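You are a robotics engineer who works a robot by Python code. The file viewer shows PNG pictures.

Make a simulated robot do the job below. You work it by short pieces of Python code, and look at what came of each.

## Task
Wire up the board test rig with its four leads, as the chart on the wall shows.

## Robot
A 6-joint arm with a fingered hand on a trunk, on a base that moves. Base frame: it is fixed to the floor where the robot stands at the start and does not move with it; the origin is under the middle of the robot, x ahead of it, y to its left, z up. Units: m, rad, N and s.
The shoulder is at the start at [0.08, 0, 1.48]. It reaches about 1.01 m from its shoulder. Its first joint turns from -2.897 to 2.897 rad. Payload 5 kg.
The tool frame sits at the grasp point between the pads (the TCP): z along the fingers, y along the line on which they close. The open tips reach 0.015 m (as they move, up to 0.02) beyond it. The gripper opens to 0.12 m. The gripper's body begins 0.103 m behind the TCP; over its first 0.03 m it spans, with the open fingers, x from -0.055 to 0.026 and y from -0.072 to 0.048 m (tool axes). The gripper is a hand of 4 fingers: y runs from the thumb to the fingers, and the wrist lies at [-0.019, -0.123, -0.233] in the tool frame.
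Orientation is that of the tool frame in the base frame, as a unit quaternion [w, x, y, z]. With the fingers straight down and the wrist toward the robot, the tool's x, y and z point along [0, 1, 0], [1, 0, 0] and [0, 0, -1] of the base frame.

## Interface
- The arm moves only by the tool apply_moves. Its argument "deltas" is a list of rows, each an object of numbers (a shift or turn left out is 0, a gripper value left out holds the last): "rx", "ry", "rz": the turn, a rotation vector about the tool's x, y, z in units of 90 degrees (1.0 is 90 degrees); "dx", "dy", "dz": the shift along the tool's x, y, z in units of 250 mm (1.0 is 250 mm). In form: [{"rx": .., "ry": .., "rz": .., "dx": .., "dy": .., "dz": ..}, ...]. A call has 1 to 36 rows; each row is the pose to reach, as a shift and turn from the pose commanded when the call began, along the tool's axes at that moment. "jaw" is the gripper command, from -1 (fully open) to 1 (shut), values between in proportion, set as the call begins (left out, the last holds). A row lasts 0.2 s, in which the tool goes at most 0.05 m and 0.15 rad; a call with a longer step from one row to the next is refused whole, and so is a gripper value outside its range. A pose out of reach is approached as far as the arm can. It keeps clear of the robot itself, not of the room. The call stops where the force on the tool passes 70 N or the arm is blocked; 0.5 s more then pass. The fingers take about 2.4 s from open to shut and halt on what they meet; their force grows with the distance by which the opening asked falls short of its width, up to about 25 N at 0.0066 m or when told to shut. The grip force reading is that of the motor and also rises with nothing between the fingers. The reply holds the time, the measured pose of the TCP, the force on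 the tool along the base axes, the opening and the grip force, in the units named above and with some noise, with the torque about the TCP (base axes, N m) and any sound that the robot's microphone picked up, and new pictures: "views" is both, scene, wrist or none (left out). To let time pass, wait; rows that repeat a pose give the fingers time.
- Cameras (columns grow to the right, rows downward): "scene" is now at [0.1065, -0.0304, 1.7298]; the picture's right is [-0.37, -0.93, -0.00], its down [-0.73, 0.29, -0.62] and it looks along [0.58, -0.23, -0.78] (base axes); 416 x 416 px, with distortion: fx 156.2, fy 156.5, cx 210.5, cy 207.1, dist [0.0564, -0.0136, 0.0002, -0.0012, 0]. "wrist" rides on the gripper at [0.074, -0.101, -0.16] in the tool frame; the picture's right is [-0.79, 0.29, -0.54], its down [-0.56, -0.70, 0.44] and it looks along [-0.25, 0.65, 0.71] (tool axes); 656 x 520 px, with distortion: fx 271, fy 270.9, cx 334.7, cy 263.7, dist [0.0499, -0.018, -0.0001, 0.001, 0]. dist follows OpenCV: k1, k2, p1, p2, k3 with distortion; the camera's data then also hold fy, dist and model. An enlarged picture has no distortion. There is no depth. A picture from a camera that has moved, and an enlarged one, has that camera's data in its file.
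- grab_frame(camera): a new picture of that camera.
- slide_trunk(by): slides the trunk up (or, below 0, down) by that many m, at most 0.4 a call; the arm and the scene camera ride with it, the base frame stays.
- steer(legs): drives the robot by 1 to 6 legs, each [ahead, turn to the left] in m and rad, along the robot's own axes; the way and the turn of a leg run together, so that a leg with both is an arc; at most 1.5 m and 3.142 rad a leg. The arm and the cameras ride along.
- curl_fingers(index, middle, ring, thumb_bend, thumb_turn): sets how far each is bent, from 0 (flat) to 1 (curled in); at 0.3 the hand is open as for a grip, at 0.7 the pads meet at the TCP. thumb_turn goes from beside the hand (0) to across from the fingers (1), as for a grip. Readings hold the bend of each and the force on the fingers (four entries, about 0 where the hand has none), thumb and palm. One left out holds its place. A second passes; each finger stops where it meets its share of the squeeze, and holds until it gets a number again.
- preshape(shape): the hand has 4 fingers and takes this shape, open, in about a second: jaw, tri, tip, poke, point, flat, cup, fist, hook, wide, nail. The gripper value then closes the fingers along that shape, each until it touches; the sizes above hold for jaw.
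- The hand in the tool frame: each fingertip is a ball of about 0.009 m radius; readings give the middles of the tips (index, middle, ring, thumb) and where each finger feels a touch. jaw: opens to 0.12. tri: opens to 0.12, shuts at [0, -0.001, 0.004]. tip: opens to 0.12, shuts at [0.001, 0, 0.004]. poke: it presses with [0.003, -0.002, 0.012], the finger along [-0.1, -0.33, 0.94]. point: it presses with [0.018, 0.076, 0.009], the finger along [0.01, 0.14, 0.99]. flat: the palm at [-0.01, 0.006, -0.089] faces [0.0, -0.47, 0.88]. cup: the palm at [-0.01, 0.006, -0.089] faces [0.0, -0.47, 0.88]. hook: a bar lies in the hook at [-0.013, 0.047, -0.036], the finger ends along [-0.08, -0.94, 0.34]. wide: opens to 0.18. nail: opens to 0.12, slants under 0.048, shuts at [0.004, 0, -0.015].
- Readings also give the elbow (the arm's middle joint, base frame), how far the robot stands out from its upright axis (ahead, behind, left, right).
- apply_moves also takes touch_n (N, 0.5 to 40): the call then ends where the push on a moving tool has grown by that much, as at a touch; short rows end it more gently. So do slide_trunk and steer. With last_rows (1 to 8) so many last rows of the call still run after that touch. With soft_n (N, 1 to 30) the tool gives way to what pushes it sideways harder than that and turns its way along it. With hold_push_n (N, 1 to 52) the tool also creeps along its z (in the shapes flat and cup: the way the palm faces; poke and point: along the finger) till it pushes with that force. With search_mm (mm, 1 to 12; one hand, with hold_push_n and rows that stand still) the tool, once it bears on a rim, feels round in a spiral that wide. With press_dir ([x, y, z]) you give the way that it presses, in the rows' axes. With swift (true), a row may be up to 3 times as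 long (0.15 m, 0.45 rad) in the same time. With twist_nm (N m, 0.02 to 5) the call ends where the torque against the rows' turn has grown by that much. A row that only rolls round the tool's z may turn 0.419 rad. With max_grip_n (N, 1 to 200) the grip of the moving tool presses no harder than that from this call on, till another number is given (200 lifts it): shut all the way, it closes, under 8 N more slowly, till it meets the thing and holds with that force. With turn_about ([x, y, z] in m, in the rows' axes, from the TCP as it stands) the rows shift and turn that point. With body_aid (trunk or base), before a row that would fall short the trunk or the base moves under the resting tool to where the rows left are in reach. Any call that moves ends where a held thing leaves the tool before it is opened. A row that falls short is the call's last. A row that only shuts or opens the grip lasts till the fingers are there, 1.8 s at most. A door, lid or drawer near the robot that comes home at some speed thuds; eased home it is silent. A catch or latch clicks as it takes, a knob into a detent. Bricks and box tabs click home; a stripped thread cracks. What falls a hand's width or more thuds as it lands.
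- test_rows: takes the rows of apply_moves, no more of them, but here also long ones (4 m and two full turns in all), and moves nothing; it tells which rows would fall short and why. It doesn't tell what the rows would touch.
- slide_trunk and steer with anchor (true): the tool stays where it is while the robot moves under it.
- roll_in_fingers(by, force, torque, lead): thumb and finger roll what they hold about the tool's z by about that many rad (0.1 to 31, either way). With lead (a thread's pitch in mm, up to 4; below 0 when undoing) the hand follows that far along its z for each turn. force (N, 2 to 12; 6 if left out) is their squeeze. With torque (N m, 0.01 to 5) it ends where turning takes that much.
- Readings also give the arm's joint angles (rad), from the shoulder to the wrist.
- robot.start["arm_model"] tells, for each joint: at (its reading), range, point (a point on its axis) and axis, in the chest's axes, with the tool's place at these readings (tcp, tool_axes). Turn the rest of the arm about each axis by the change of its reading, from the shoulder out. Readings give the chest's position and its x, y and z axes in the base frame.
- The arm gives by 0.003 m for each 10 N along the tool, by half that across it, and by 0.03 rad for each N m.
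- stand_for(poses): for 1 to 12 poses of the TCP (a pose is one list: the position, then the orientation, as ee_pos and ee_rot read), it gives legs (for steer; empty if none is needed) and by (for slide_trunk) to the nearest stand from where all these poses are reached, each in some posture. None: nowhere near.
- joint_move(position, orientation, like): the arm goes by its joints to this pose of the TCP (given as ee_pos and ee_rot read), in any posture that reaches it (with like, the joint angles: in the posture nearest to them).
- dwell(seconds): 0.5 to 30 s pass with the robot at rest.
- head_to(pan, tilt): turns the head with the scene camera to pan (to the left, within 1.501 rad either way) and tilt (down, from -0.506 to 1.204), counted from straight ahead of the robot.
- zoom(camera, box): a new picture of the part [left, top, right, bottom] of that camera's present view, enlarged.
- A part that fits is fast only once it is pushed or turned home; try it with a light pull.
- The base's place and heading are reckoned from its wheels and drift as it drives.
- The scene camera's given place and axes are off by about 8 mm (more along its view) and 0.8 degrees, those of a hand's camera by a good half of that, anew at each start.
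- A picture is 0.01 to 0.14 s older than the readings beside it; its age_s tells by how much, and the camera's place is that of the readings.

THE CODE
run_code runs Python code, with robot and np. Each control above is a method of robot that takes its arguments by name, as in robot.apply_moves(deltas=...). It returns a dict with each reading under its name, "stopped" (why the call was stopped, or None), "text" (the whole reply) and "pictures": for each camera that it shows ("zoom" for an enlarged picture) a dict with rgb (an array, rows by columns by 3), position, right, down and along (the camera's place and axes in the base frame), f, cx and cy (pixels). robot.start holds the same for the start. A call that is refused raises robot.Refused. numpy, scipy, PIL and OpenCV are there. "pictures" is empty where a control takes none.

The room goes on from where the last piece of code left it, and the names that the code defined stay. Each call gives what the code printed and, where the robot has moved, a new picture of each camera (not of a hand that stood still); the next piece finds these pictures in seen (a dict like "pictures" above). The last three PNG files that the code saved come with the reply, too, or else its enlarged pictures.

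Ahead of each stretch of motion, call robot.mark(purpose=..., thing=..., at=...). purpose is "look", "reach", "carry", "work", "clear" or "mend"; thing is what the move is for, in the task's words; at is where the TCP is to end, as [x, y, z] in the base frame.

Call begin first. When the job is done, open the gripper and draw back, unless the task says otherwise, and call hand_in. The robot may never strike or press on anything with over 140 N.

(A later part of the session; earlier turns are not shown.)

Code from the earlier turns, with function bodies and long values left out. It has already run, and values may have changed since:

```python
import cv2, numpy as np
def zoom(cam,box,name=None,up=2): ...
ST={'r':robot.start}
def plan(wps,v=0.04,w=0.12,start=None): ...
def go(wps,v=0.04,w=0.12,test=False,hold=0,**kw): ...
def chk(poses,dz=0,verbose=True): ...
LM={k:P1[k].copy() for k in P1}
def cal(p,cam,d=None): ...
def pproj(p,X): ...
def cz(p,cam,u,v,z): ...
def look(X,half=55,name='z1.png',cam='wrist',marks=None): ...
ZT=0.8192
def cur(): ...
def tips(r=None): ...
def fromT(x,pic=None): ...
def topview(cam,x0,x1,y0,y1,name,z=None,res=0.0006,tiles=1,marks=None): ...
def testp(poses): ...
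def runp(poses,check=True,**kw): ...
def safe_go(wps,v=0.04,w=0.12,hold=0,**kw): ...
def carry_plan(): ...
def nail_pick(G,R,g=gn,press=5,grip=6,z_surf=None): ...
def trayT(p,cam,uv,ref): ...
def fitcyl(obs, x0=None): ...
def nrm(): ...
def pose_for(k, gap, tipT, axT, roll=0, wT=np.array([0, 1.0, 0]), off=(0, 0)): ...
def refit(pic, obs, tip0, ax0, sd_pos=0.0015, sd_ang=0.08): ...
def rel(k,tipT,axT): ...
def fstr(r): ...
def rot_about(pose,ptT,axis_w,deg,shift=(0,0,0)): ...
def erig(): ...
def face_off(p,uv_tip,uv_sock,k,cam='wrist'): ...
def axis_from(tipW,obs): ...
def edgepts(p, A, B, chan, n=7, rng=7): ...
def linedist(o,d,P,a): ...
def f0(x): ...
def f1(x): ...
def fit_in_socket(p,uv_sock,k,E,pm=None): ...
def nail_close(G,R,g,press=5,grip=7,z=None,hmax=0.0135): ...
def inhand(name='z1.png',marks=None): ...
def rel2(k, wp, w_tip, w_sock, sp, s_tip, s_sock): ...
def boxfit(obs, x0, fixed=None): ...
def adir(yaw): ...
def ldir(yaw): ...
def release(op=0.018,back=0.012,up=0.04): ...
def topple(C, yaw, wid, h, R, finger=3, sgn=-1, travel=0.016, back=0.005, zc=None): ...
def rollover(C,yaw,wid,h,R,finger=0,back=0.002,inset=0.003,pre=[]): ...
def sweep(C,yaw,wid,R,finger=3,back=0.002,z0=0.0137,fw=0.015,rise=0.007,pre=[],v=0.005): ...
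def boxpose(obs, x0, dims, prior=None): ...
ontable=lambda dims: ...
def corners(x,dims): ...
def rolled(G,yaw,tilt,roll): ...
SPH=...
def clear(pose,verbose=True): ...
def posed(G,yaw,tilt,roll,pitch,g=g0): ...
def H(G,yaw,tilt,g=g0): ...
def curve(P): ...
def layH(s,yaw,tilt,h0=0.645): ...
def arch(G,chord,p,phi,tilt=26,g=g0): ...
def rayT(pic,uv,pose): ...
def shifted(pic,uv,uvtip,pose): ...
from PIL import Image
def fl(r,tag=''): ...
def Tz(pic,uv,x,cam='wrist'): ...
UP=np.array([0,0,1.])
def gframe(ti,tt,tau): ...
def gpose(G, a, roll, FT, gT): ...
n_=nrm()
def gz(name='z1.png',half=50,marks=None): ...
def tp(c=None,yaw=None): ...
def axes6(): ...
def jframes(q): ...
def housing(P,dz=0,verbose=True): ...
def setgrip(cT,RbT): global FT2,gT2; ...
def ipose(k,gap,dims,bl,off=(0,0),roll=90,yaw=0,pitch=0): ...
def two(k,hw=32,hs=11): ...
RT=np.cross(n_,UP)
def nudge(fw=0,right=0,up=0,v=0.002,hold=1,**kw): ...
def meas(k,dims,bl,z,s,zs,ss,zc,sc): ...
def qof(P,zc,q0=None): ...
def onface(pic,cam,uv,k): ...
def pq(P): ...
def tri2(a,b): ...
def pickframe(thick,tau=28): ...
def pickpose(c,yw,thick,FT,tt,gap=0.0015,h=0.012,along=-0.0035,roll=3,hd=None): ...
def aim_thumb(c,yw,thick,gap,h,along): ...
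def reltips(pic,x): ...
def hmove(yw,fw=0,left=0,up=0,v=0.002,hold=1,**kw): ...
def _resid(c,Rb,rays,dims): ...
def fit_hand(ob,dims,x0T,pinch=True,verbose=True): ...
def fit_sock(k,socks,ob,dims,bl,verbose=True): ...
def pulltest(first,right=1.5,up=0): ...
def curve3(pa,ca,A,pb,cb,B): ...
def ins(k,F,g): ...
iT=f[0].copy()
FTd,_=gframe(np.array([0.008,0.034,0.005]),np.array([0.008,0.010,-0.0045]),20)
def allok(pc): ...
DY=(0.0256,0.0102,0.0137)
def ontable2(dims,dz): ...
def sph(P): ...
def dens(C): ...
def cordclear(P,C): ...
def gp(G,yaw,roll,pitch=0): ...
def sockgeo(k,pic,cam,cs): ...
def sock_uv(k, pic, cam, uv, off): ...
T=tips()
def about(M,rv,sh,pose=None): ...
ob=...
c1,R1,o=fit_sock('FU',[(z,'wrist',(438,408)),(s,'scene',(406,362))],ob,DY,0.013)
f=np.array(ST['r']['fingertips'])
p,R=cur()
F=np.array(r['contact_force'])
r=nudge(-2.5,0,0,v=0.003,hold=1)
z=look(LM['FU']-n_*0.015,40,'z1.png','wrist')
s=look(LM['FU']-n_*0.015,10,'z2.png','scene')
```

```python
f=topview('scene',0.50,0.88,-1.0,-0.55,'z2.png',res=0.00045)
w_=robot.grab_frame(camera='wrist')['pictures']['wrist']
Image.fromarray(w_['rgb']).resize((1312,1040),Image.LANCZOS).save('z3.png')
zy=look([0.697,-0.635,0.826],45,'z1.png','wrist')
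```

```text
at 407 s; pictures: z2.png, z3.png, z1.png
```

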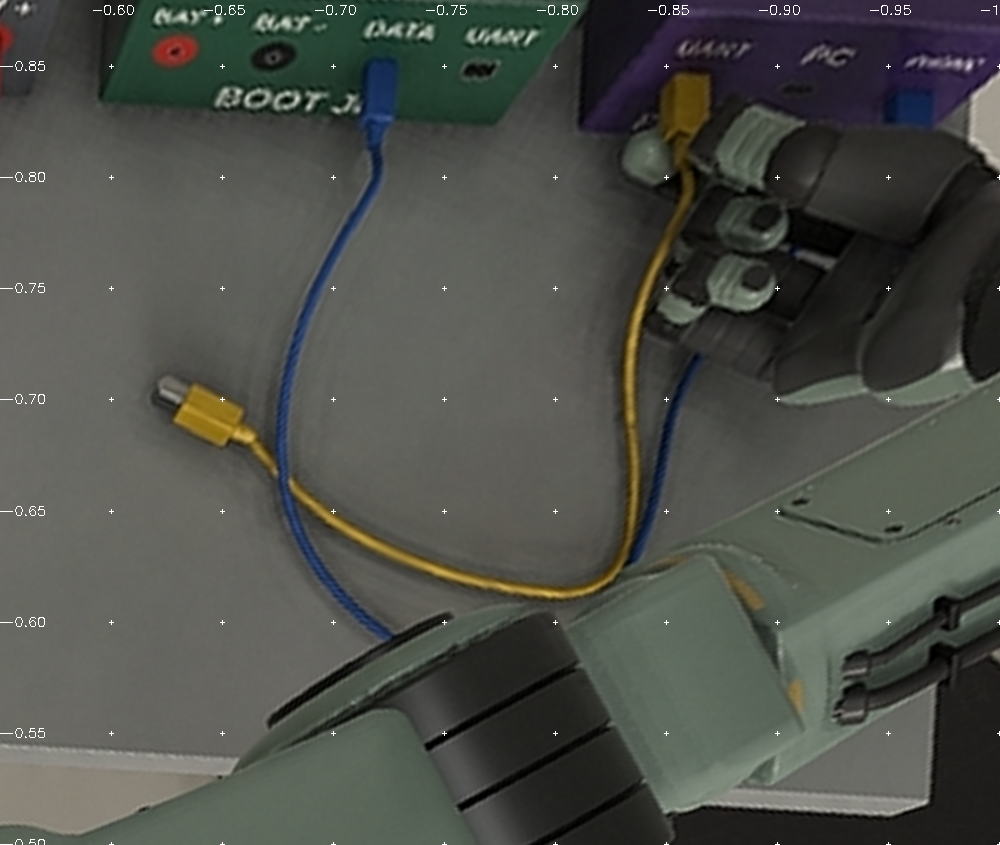

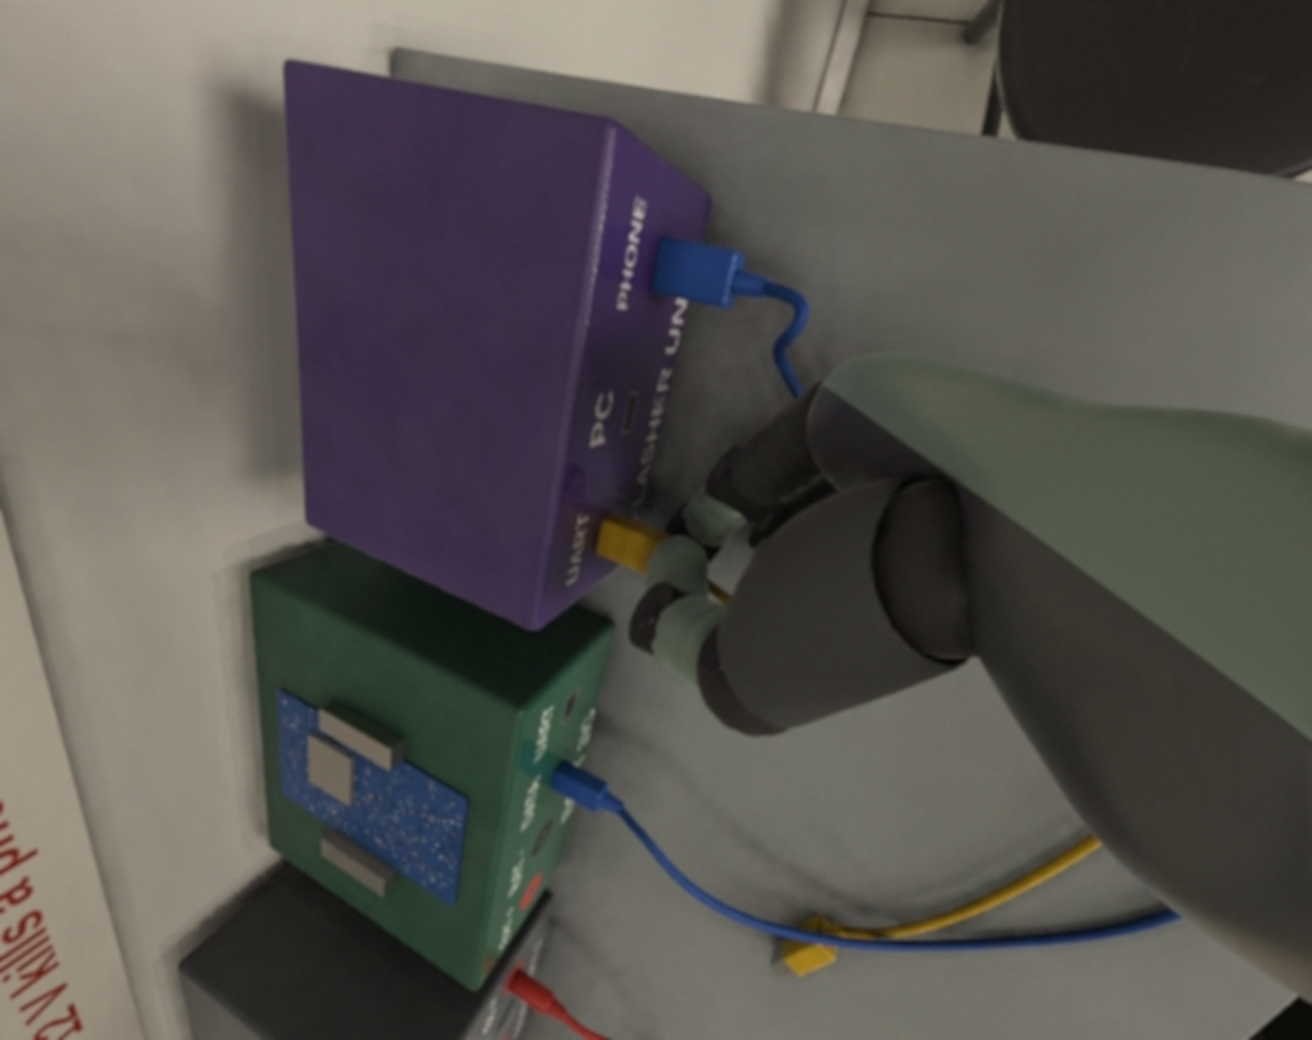

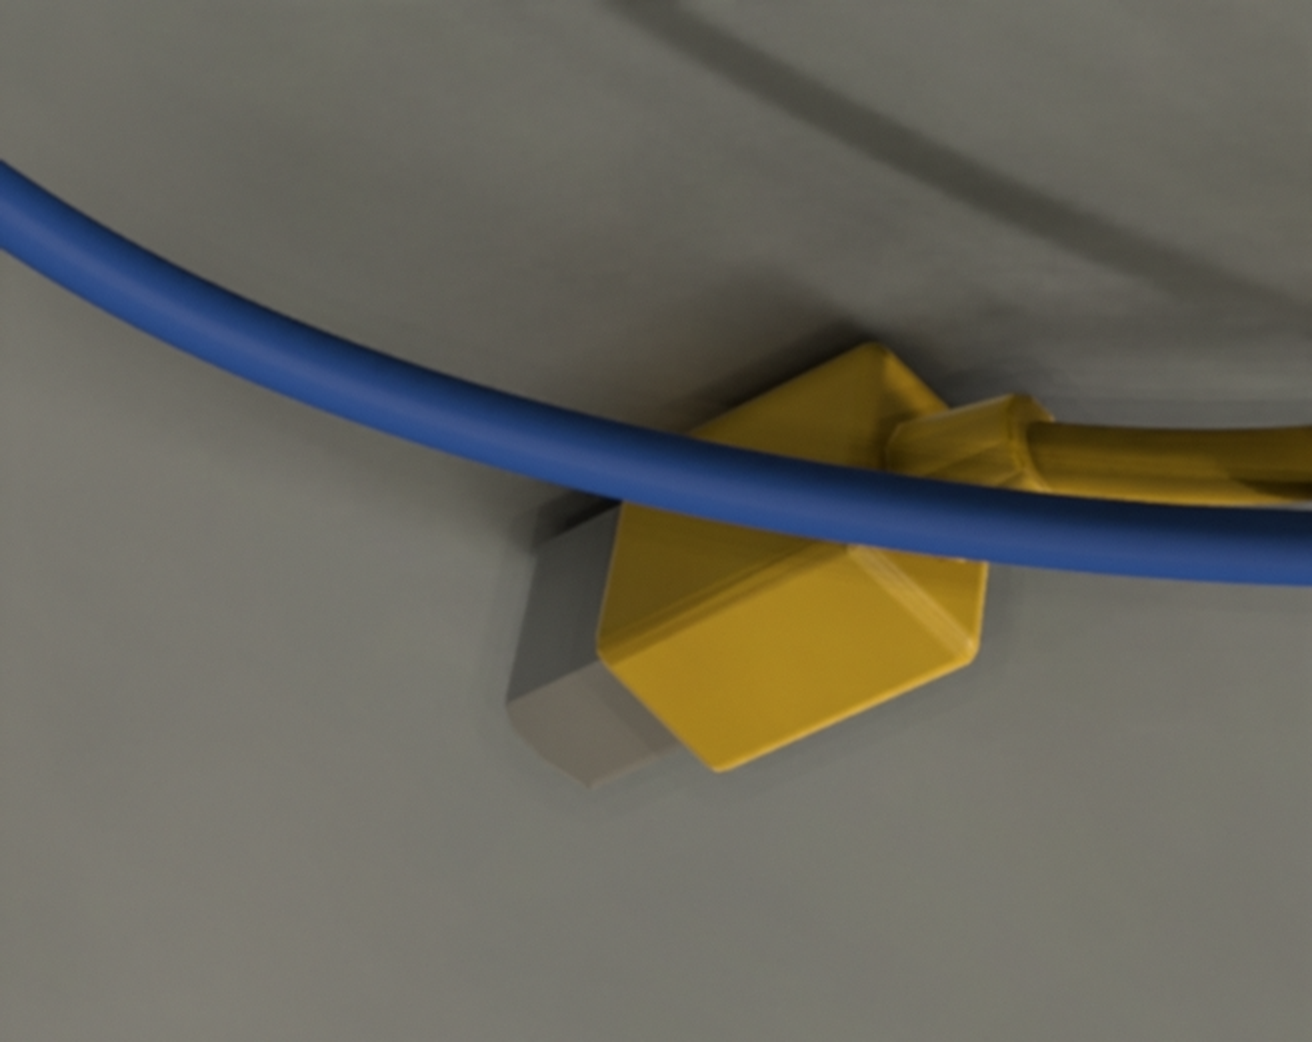

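```python
sy=look([0.692,-0.645,0.826],8,'z2.png','scene')
for dims in ((0.0256,0.0102,0.0137),(0.0256,0.0137,0.0102)):
    obs=[(zy,'wrist',(875,338),(-1,-1,-1)),(zy,'wrist',(850,548),(-1,-1,1)),(zy,'wrist',(980,659),(-1,1,1)),(zy,'wrist',(595,657),(1,-1,1)),(zy,'wrist',(720,775),(1,1,1))]
    x,Rb=boxpose(obs,[0.692,-0.635,ZT+0.008,np.radians(55),0,-0.5],dims,ontable(dims))
```

```text
centre [ 0.6882 -0.6401] z-ZT 7.7 yaw,pitch,roll [64.  -1.6 -2.7] rms 0.83
centre [ 0.6877 -0.6363] z-ZT 6.2 yaw,pitch,roll [60.   1.6 -5.1] rms 2.81
at 407 s; pictures: z2.png
```

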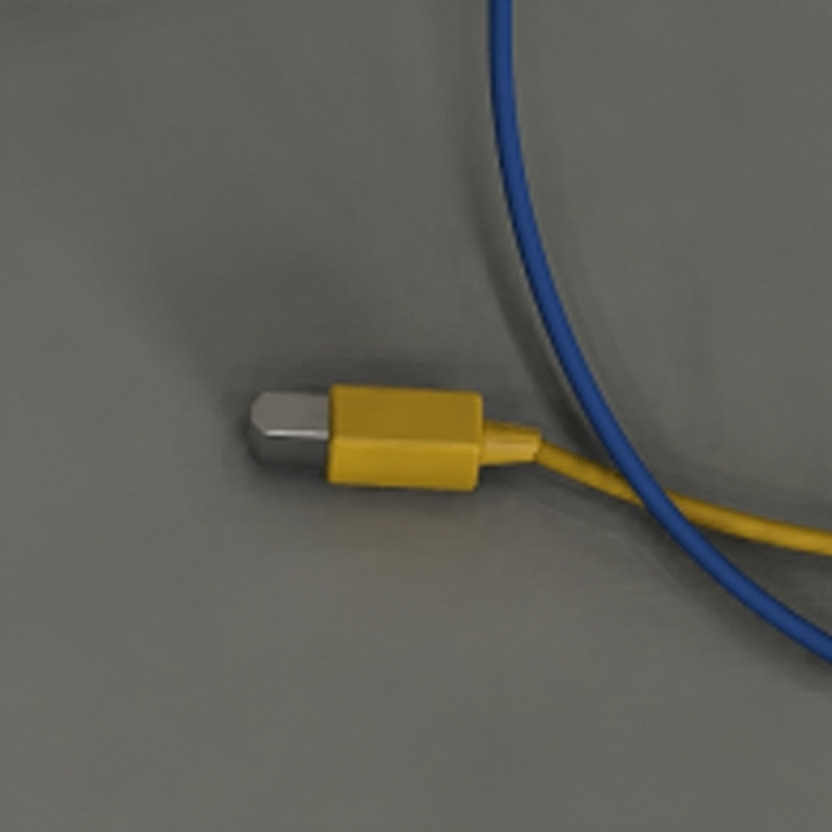

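```python
xy2,Rb=boxpose([(zy,'wrist',(875,338),(-1,-1,-1)),(zy,'wrist',(850,548),(-1,-1,1)),(zy,'wrist',(980,659),(-1,1,1)),(zy,'wrist',(595,657),(1,-1,1)),(zy,'wrist',(720,775),(1,1,1)),
   (sy,'scene',(332,384),(1,-1,1)),(sy,'scene',(330,435),(1,1,1)),(sy,'scene',(328,485),(1,1,-1)),(sy,'scene',(482,392),(-1,-1,1)),(sy,'scene',(479,440),(-1,1,1)),(sy,'scene',(476,491),(-1,1,-1))],[0.688,-0.64,ZT+0.007,np.radians(64),0,0],DY,ontable(DY))
w_['up']=2
sc=look([0.69,-0.74,0.83],26,'z2.png','scene')
wc=zoom('wrist',[300,330,620,520],'z1.png')
print(FTd,iT)
```

```text
centre [ 0.6884 -0.6411] z-ZT 8.4 yaw,pitch,roll [63.8 -1.8 -2.3] rms 0.91
[[ 0.9397  0.     -0.342 ]
 [-0.1259  0.9298 -0.3459]
 [ 0.318   0.368   0.8737]] [0.0083 0.0458 0.0047]
at 407 s; pictures: z2.png, z1.png
```

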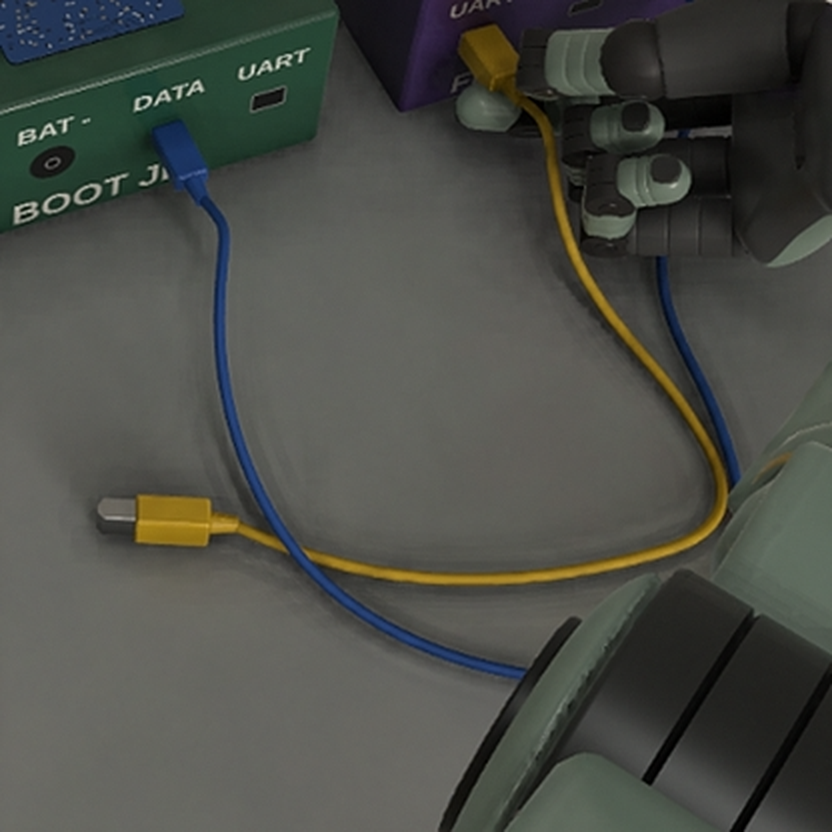

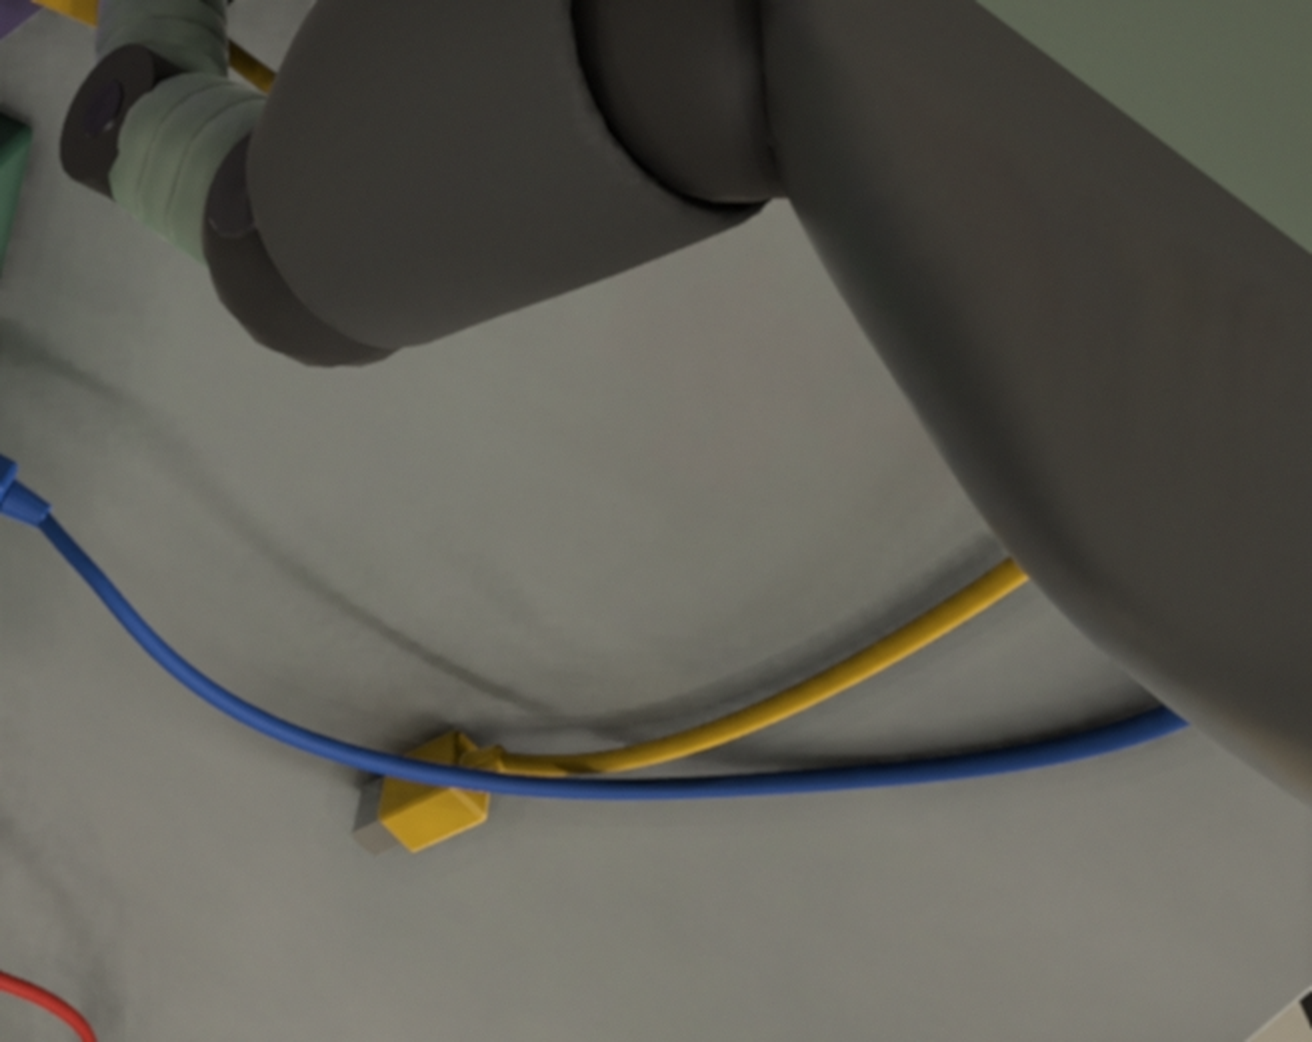

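```python
print('blue')
BA=curve3(sc,'scene',[(207,203),(223,240),(219,330),(228,410),(250,475),(275,522),(305,565),(350,606),(410,643),(470,664)],wc,'wrist',[(46,518),(100,585),(170,660),(260,722),(380,762),(500,783),(640,790),(800,782),(1000,758),(1180,714)])
print('yellow')
YC=curve3(sc,'scene',[(240,527),(275,543),(330,562),(380,573),(440,579),(500,579)],wc,'wrist',[(503,764),(570,768),(640,756),(720,730),(820,688),(920,632),(1020,570),(1100,515)])
for uv in [(560,574),(620,563),(680,545),(715,520),(720,470),(690,415),(640,355),(590,290)]: print(uv,cz(sc,'scene',*uv,ZT+0.004).round(3))
```

```text
blue
(207, 203) [ 0.7873 -0.7029] h 39.2 e 0.0
(223, 240) [ 0.7658 -0.6975] h 46.3 e 0.1
(219, 330) [ 0.7346 -0.6799] h 41.7 e 0.1
(228, 410) [ 0.709  -0.6712] h 31.7 e 0.0
(250, 475) [ 0.6868 -0.669 ] h 23.2 e 0.1
(275, 522) [ 0.6699 -0.6703] h 17.0 e 0.1
(305, 565) [ 0.6537 -0.6738] h 11.3 e 0.0
(350, 606) [ 0.6356 -0.6821] h 6.5 e 0.2
(410, 643) [ 0.6167 -0.6952] h 2.9 e 0.2
(470, 664) [ 0.602  -0.7101] h 2.2 e 0.3
yellow
(240, 527) [ 0.6767 -0.6611] h 9.1 e 0.0
(275, 543) [ 0.666  -0.6691] h 9.6 e 0.0
(330, 562) [ 0.6525 -0.6833] h 8.5 e 0.0
(380, 573) [ 0.6423 -0.6974] h 7.4 e 0.0
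(440, 579) [ 0.6323 -0.7152] h 6.9 e 0.0
(500, 579) [ 0.624  -0.7343] h 6.7 e 0.1
(560, 574) [ 0.618 -0.755  0.823]
(620, 563) [ 0.614 -0.777  0.823]
(680, 545) [ 0.611 -0.8    0.823]
(715, 520) [ 0.615 -0.816  0.823]
(720, 470) [ 0.631 -0.83   0.823]
(690, 415) [ 0.655 -0.833  0.823]
(640, 355) [ 0.684 -0.831  0.823]
(590, 290) [ 0.716 -0.83   0.823]
at 407 s; pictures: none, as the robot has not moved
```

```python
p,R=cur()
robot.mark(purpose='clear',thing='yellow plug in FLASHER UART',at=[float(v) for v in p-n_*0.03+RT*0.02+UP*0.04])
fl(robot.curl_fingers(index=0.475),'open'); print(ST['r']['contact_force'],ST['r']['touch'])
T=tips(); 
for i in (0,3): e=T[i]-LM['FU']; print(i,'back %.1f right %.1f up %.1f'%(-e@n_*1e3,e@RT*1e3,e[2]*1e3))
z=look(LM['FU']-n_*0.02,50,'z1.png','wrist'); s=look(LM['FU']-n_*0.03,14,'z2.png','scene')
```

```text
open fingers [0.47, 0.93, 0.95, 0.89, 0.85] 0.0277 [[7.6, 43.1, 5.8], [-12.3, -4.1, -56.1], [-33.0, -8.3, -65.5], [24.1, 12.0, -19.9]] [0.0, 0.0, 0.1, 0.1, 0.0, 0.0] 0.0
Traceback (most recent call last):
  File "code260", line 3, in <module>
    fl(robot.curl_fingers(index=0.475),'open'); print(ST['r']['contact_force'],ST['r']['touch'])
                                                                               ~~~~~~~^^^^^^^^^
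KeyError: 'touch'
at 409 s; pictures: scene, wrist
```

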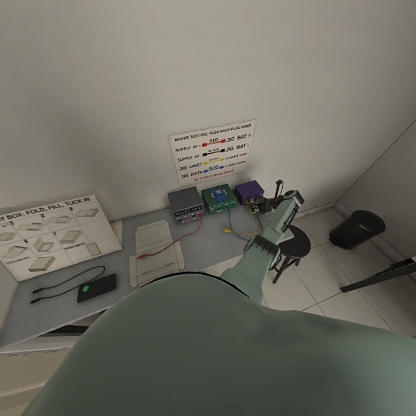

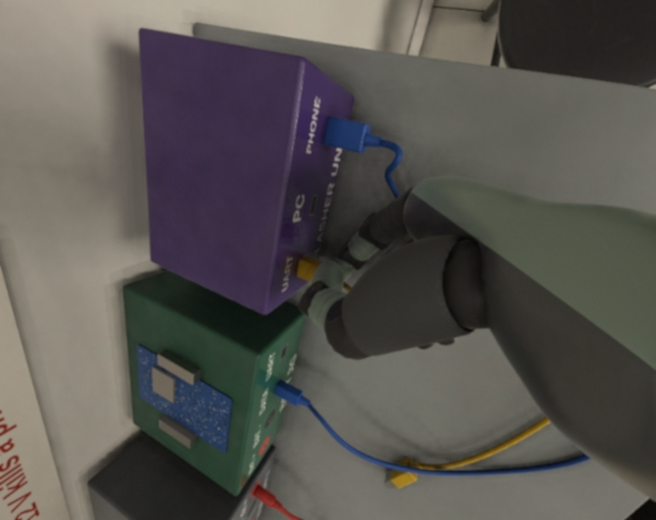

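```python
T=tips()
for i in (0,3): e=T[i]-LM['FU']; print(i,'back %.1f right %.1f up %.1f'%(-e@n_*1e3,e@RT*1e3,e[2]*1e3))
f=np.array(ST['r']['fingertips']); SPH['iTip']=(tuple(f[0]),0.009); SPH['tTip']=(tuple(f[3]),0.009)
z=look(LM['FU']-n_*0.02,50,'z1.png','wrist'); s=look(LM['FU']-n_*0.03,14,'z2.png','scene')
p,R=cur()
YA=np.array([LM['FU']-n_*0.005,LM['FU']-n_*0.036,[0.765,-0.831,0.856],[0.745,-0.822,0.852],[0.72,-0.818,0.846],[0.68,-0.825,0.835],[0.65,-0.83,0.828],[0.62,-0.82,0.826],[0.611,-0.795,0.826],[0.62,-0.745,0.826]])
PHp=np.array([LM['PH']-n_*0.005,LM['PH']-n_*0.045])
Pd=gpose([0.636,-0.708,ZT+0.030],adir(72),3,FTd,iT)
def mid(G,yaw,roll): return gpose(G,adir(yaw),roll,FTd,iT)
a0=R@FTd[:,0]; d0=R@FTd[:,1]; print('now in drag frame: yaw %.1f pitch %.1f roll %.1f'%(np.degrees(np.arctan2(a0[1],a0[0])),np.degrees(np.arcsin(a0[2])),np.degrees(np.arctan2(-d0[2],d0@np.cross(a0,UP)))), p+R@iT)
W=[(p+RT*0.014-n_*0.006,R),(p+RT*0.022-n_*0.02+UP*0.012,R),(p+RT*0.018-n_*0.04+UP*0.045,R),mid([0.70,-0.80,0.893],35,40),mid([0.645,-0.722,0.868],68,7),Pd]
pc=plan(W,v=0.03,w=0.13)
for P in pc:
    clear(P); print(cordclear(P,YA),cordclear(P,PHp),cordclear(P,BA),(P[0]+P[1]@iT).round(3))
chk(pc); allok(pc)
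```

```text
0 back 23.8 right -3.4 up -21.4
3 back 28.2 right 10.7 up 19.6
now in drag frame: yaw -9.1 pitch 20.2 roll 85.7 [ 0.7912 -0.8319  0.8341]
table iPIP 7  box iTip 21 ('iTip', 13) ('iMCP', 14) ('iTip', 131) [ 0.785 -0.845  0.834]
table iPIP 26  box iTip 40 ('iTip', 8) ('iPIP', 31) ('iTip', 138) [ 0.765 -0.852  0.853]
table iPIP 52  box iTip 54 ('iTip', 21) ('iPIP', 48) ('iTip', 137) [ 0.751 -0.847  0.879]
table iTip 54  box iTip 64 ('iTip', 25) ('iPIP', 56) ('iTip', 137) [ 0.741 -0.845  0.881]
table iTip 56  box iTip 72 ('iTip', 27) ('iPIP', 64) ('iTip', 135) [ 0.733 -0.841  0.883]
table iTip 58  box iTip 79 ('iTip', 28) ('iPIP', 73) ('iTip', 132) [ 0.727 -0.836  0.885]
table iTip 59  box iTip 85 ('iTip', 30) ('iPIP', 81) ('iTip', 129) [ 0.722 -0.831  0.887]
table iTip 61  box iTip 90 ('iTip', 32) ('iPIP', 91) ('iTip', 125) [ 0.717 -0.824  0.888]
table iTip 62  box iDIP 95 ('iTip', 34) ('iPIP', 101) ('iTip', 120) [ 0.712 -0.817  0.89 ]
table iTip 63  box iDIP 101 ('iTip', 38) ('iPIP', 113) ('iTip', 116) [ 0.707 -0.809  0.892]
table iTip 64  box iPIP 108 ('iTip', 44) ('iPIP', 125) ('tTip', 112) [ 0.7   -0.8    0.893]
table iTip 65  box iDIP 115 ('iTip', 51) ('iPIP', 138) ('iTip', 108) [ 0.694 -0.79   0.894]
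table iTip 64  box iPIP 124 ('iTip', 59) ('iPIP', 152) ('iTip', 102) [ 0.687 -0.779  0.893]
table iTip 61  box iDIP 134 ('iTip', 67) ('iPIP', 167) ('iTip', 96) [ 0.678 -0.767  0.891]
table iTip 57  box iDIP 145 ('iTip', 64) ('iPIP', 183) ('tIP', 83) [ 0.668 -0.755  0.886]
table iTip 50  box iTip 156 ('iTip', 52) ('iPIP', 199) ('tIP', 68) [ 0.658 -0.741  0.879]
table iTip 41  box iTip 167 ('iTip', 43) ('iPIP', 217) ('iTip', 50) [ 0.648 -0.726  0.871]
table iTip 27  box iTip 176 ('iTip', 36) ('iPIP', 231) ('iTip', 30) [ 0.639 -0.713  0.857]
table iTip 19  box iTip 180 ('iTip', 34) ('iPIP', 236) ('iTip', 20) [ 0.636 -0.708  0.849]
n 19 worst 0.0 min [ 0.94 -0.03  0.76  0.19 -1.87 -0.73] max [ 1.3   0.79  1.99  0.93 -1.45  0.99] end [ 1.3  -0.03  1.89  0.93 -1.45 -0.73]
every row is in reach
at 409 s; pictures: scene, wrist, z1.png, z2.png
```

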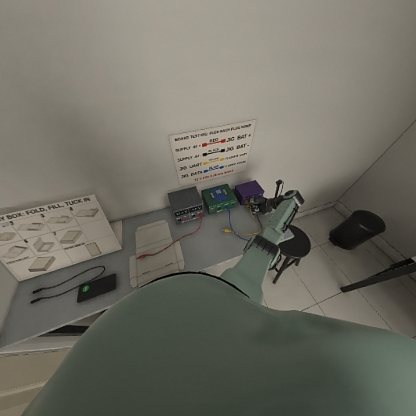

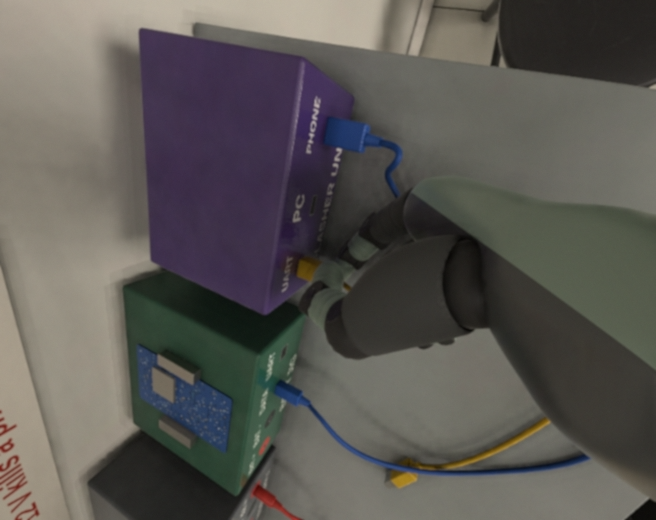

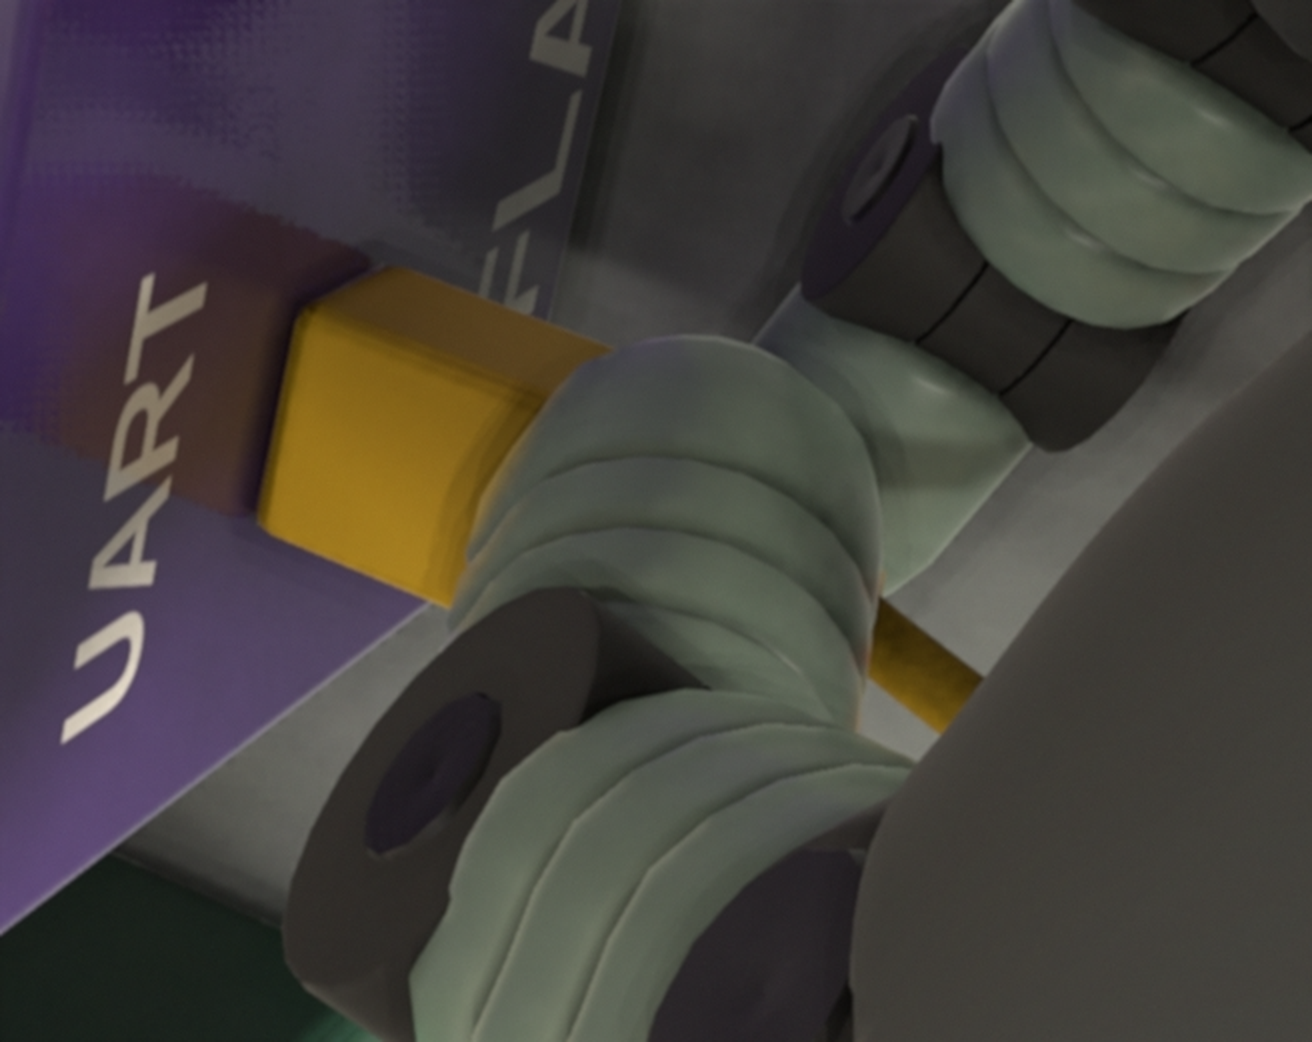

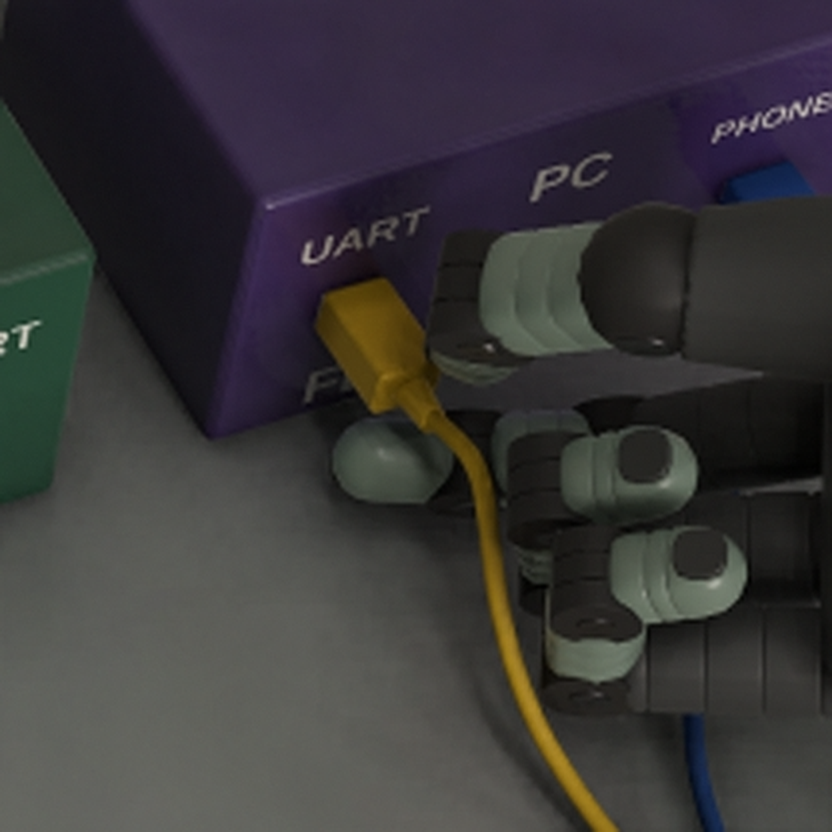

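```python
W1=[(p+RT*0.012-n_*0.005+UP*0.001,R),(p+RT*0.021-n_*0.014+UP*0.004,R),(p+RT*0.024-n_*0.026+UP*0.018,R)]
pc1=[(p+RT*0.005-n_*0.002,R)]+W1
pc2=plan([(p+RT*0.020-n_*0.042+UP*0.045,R),mid([0.70,-0.80,0.893],35,40),mid([0.645,-0.722,0.868],68,7),Pd],v=0.03,w=0.13,start=W1[-1])
pc=pc1+pc2
for P in pc[:7]:
    clear(P); print(cordclear(P,YA),cordclear(P,PHp),(P[0]+P[1]@iT).round(3))
if allok(pc):
    r=runp(pc[:7]) if False else None
    robot.mark(purpose='reach',thing='yellow cord, to draw its free plug out from under the blue cord',at=[float(v) for v in Pd[0]])
    r=runp(pc); fl(r,'hover')
    fl(robot.curl_fingers(index=0.45,thumb_bend=0.90,thumb_turn=0.945),'tuck')
    print(tips()[[0,3]],r['contact_force'])
    zd=look([0.645,-0.70,0.826],90,'z1.png','wrist'); sd=look([0.66,-0.72,0.83],22,'z2.png','scene')
```

```text
table iPIP 7  box iTip 17 ('iDIP', 9) ('iMCP', 17) [ 0.789 -0.837  0.834]
table iPIP 8  box iTip 20 ('iTip', 11) ('iMCP', 15) [ 0.785 -0.844  0.835]
table iPIP 11  box iTip 29 ('iTip', 14) ('iMCP', 20) [ 0.776 -0.852  0.838]
table iPIP 25  box iTip 41 ('iTip', 10) ('iPIP', 30) [ 0.764 -0.854  0.852]
table iPIP 38  box iTip 47 ('iTip', 12) ('iPIP', 36) [ 0.757 -0.852  0.865]
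table iTip 53  box iTip 61 ('iTip', 24) ('iPIP', 52) [ 0.744 -0.848  0.88 ]
table iTip 55  box iTip 69 ('iTip', 27) ('iPIP', 60) [ 0.736 -0.845  0.882]
every row is in reach
hover fingers [0.47, 0.93, 0.95, 0.88, 0.85] 0.0283 [[7.6, 43.8, 4.4], [-12.3, -4.1, -56.1], [-33.0, -8.3, -65.5], [24.1, 12.0, -19.9]] [0.0, 0.1, 0.0, 0.0, 0.1, 0.0] 0.0
tuck fingers [0.45, 0.93, 0.95, 0.94, 0.92] 0.0201 [[8.1, 46.0, 5.0], [-12.3, -4.1, -56.1], [-33.0, -8.3, -65.5], [14.5, 31.2, -25.5]] [0.0, 0.0, 0.0, 0.0, 0.0, 0.0] 0.1
[[ 0.6357 -0.7086  0.8509]
 [ 0.6125 -0.7029  0.8758]] [0.1, -0.3, 0.2]
at 414 s; pictures: scene, wrist, z1.png, z2.png
```

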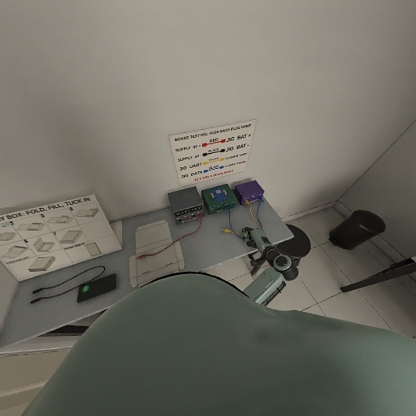

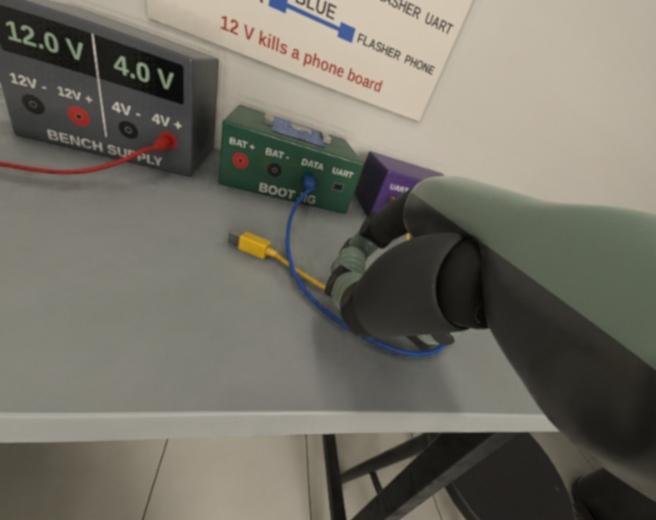

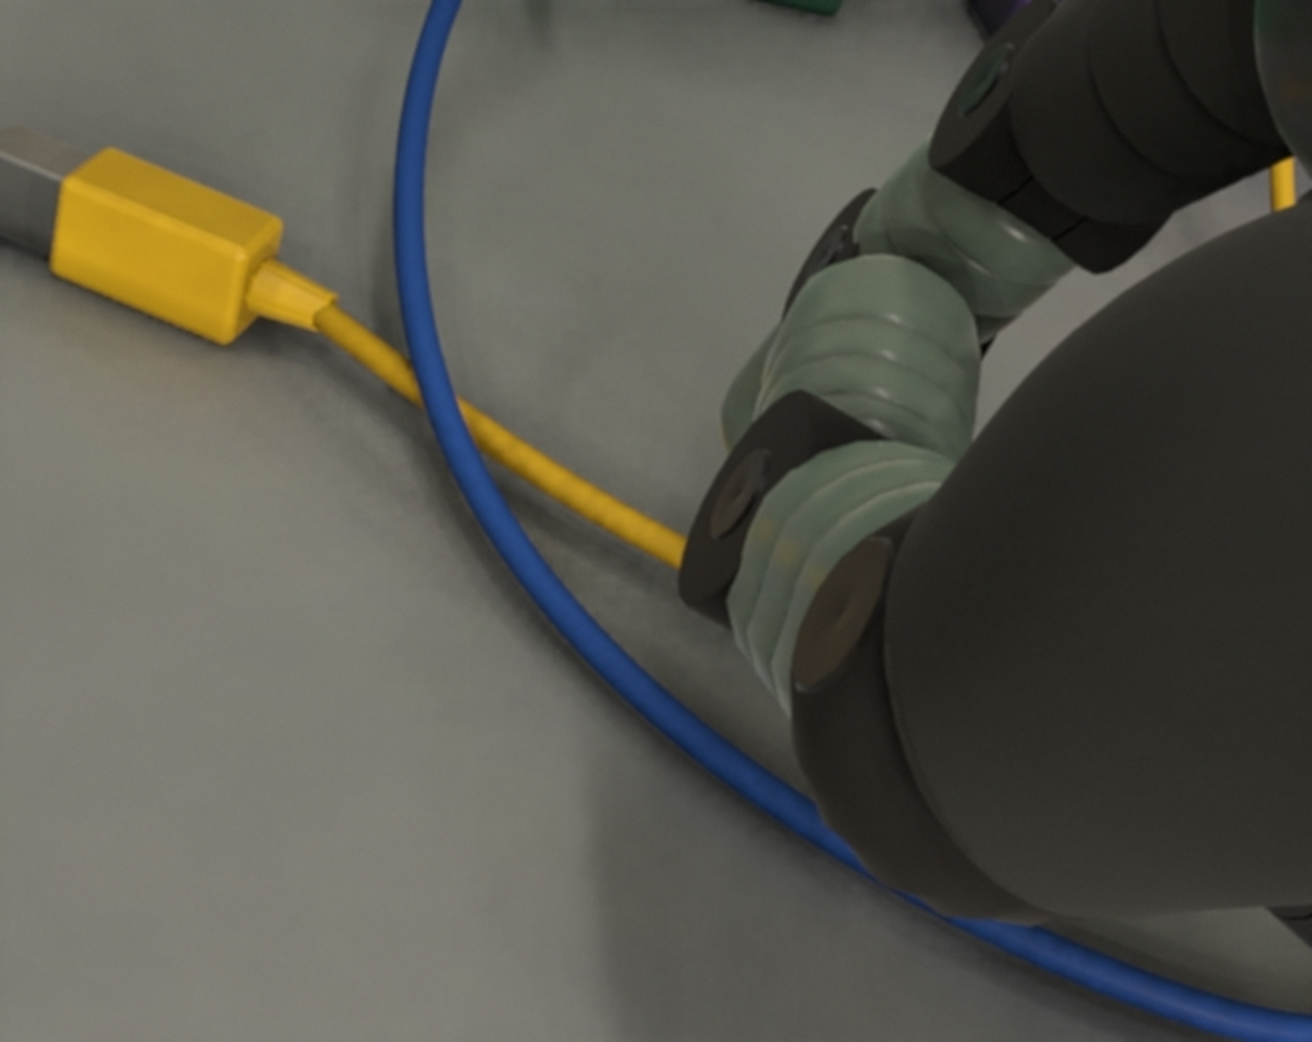

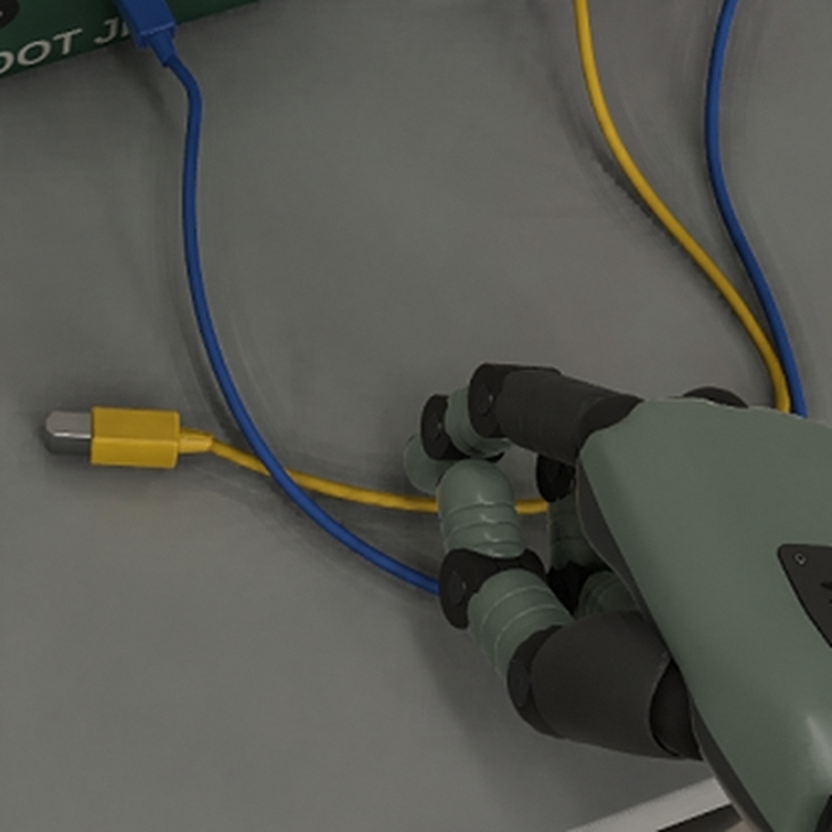

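```python
C=curve3(sd,'scene',[(310,483),(350,493),(390,501),(425,505)],zd,'wrist',[(330,318),(400,372),(480,428),(580,492),(680,550),(780,603),(880,652)])
print(cz(sd,'scene',530,509,ZT+0.007))
print(tips()[0], pproj(cal(sd,'scene'),tips()[[0]])*2)
```

```text
(310, 483) [ 0.6542 -0.6808] h 9.5 e 0.0
(350, 493) [ 0.6471 -0.6903] h 8.5 e 0.0
(390, 501) [ 0.6404 -0.6999] h 7.9 e 0.0
(425, 505) [ 0.6357 -0.7091] h 6.6 e 0.0
[ 0.6222 -0.7362  0.8262]
[ 0.6357 -0.7086  0.8509] [[436.0809 463.0434]]
at 414 s; pictures: none, as the robot has not moved
```

```python
Pd1=gpose([0.6357,-0.7091,ZT+0.016],adir(72),3,FTd,iT); Pd2=(Pd1[0]-UP*0.008,Pd1[1])
robot.mark(purpose='work',thing='draw the free yellow plug out from under the blue cord',at=[float(v) for v in Pd2[0]+np.array([0.005,-0.088,0.005])])
p,R=cur()
r=runp([(p*0.6+Pd1[0]*0.4,Pd1[1]),(p*0.25+Pd1[0]*0.75,Pd1[1]),Pd1]+[(Pd1[0]-UP*0.002*i,Pd1[1]) for i in range(1,5)],touch_n=1.8)
fl(r,'touch'); print(r['contact_force'],r.get('touch'),(tips()[0]-[0,0,ZT]).round(4))
if r.get('touch') and r['touch'][0]: print(fromT(r['touch'][0])-[0,0,ZT])
zd=look([0.645,-0.70,0.826],90,'z1.png','wrist'); sd=look([0.66,-0.72,0.83],22,'z2.png','scene')
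```

```text
STOPPED stopped in row 7: the force on the tool changed by as much as was asked; the commanded pose now lies on the row's line, as far along as the tool got
touch fingers [0.45, 0.93, 0.95, 0.94, 0.92] 0.0201 [[8.1, 46.3, 4.5], [-12.3, -4.1, -56.1], [-33.0, -8.3, -65.5], [14.5, 31.2, -25.5]] [0.1, 0.0, 0.1, 0.0, 0.0, 0.0] 0.1
[-0.6, -0.3, 0.9] None [ 0.6342 -0.7105  0.0129]
at 416 s; pictures: scene, wrist, z1.png, z2.png
```

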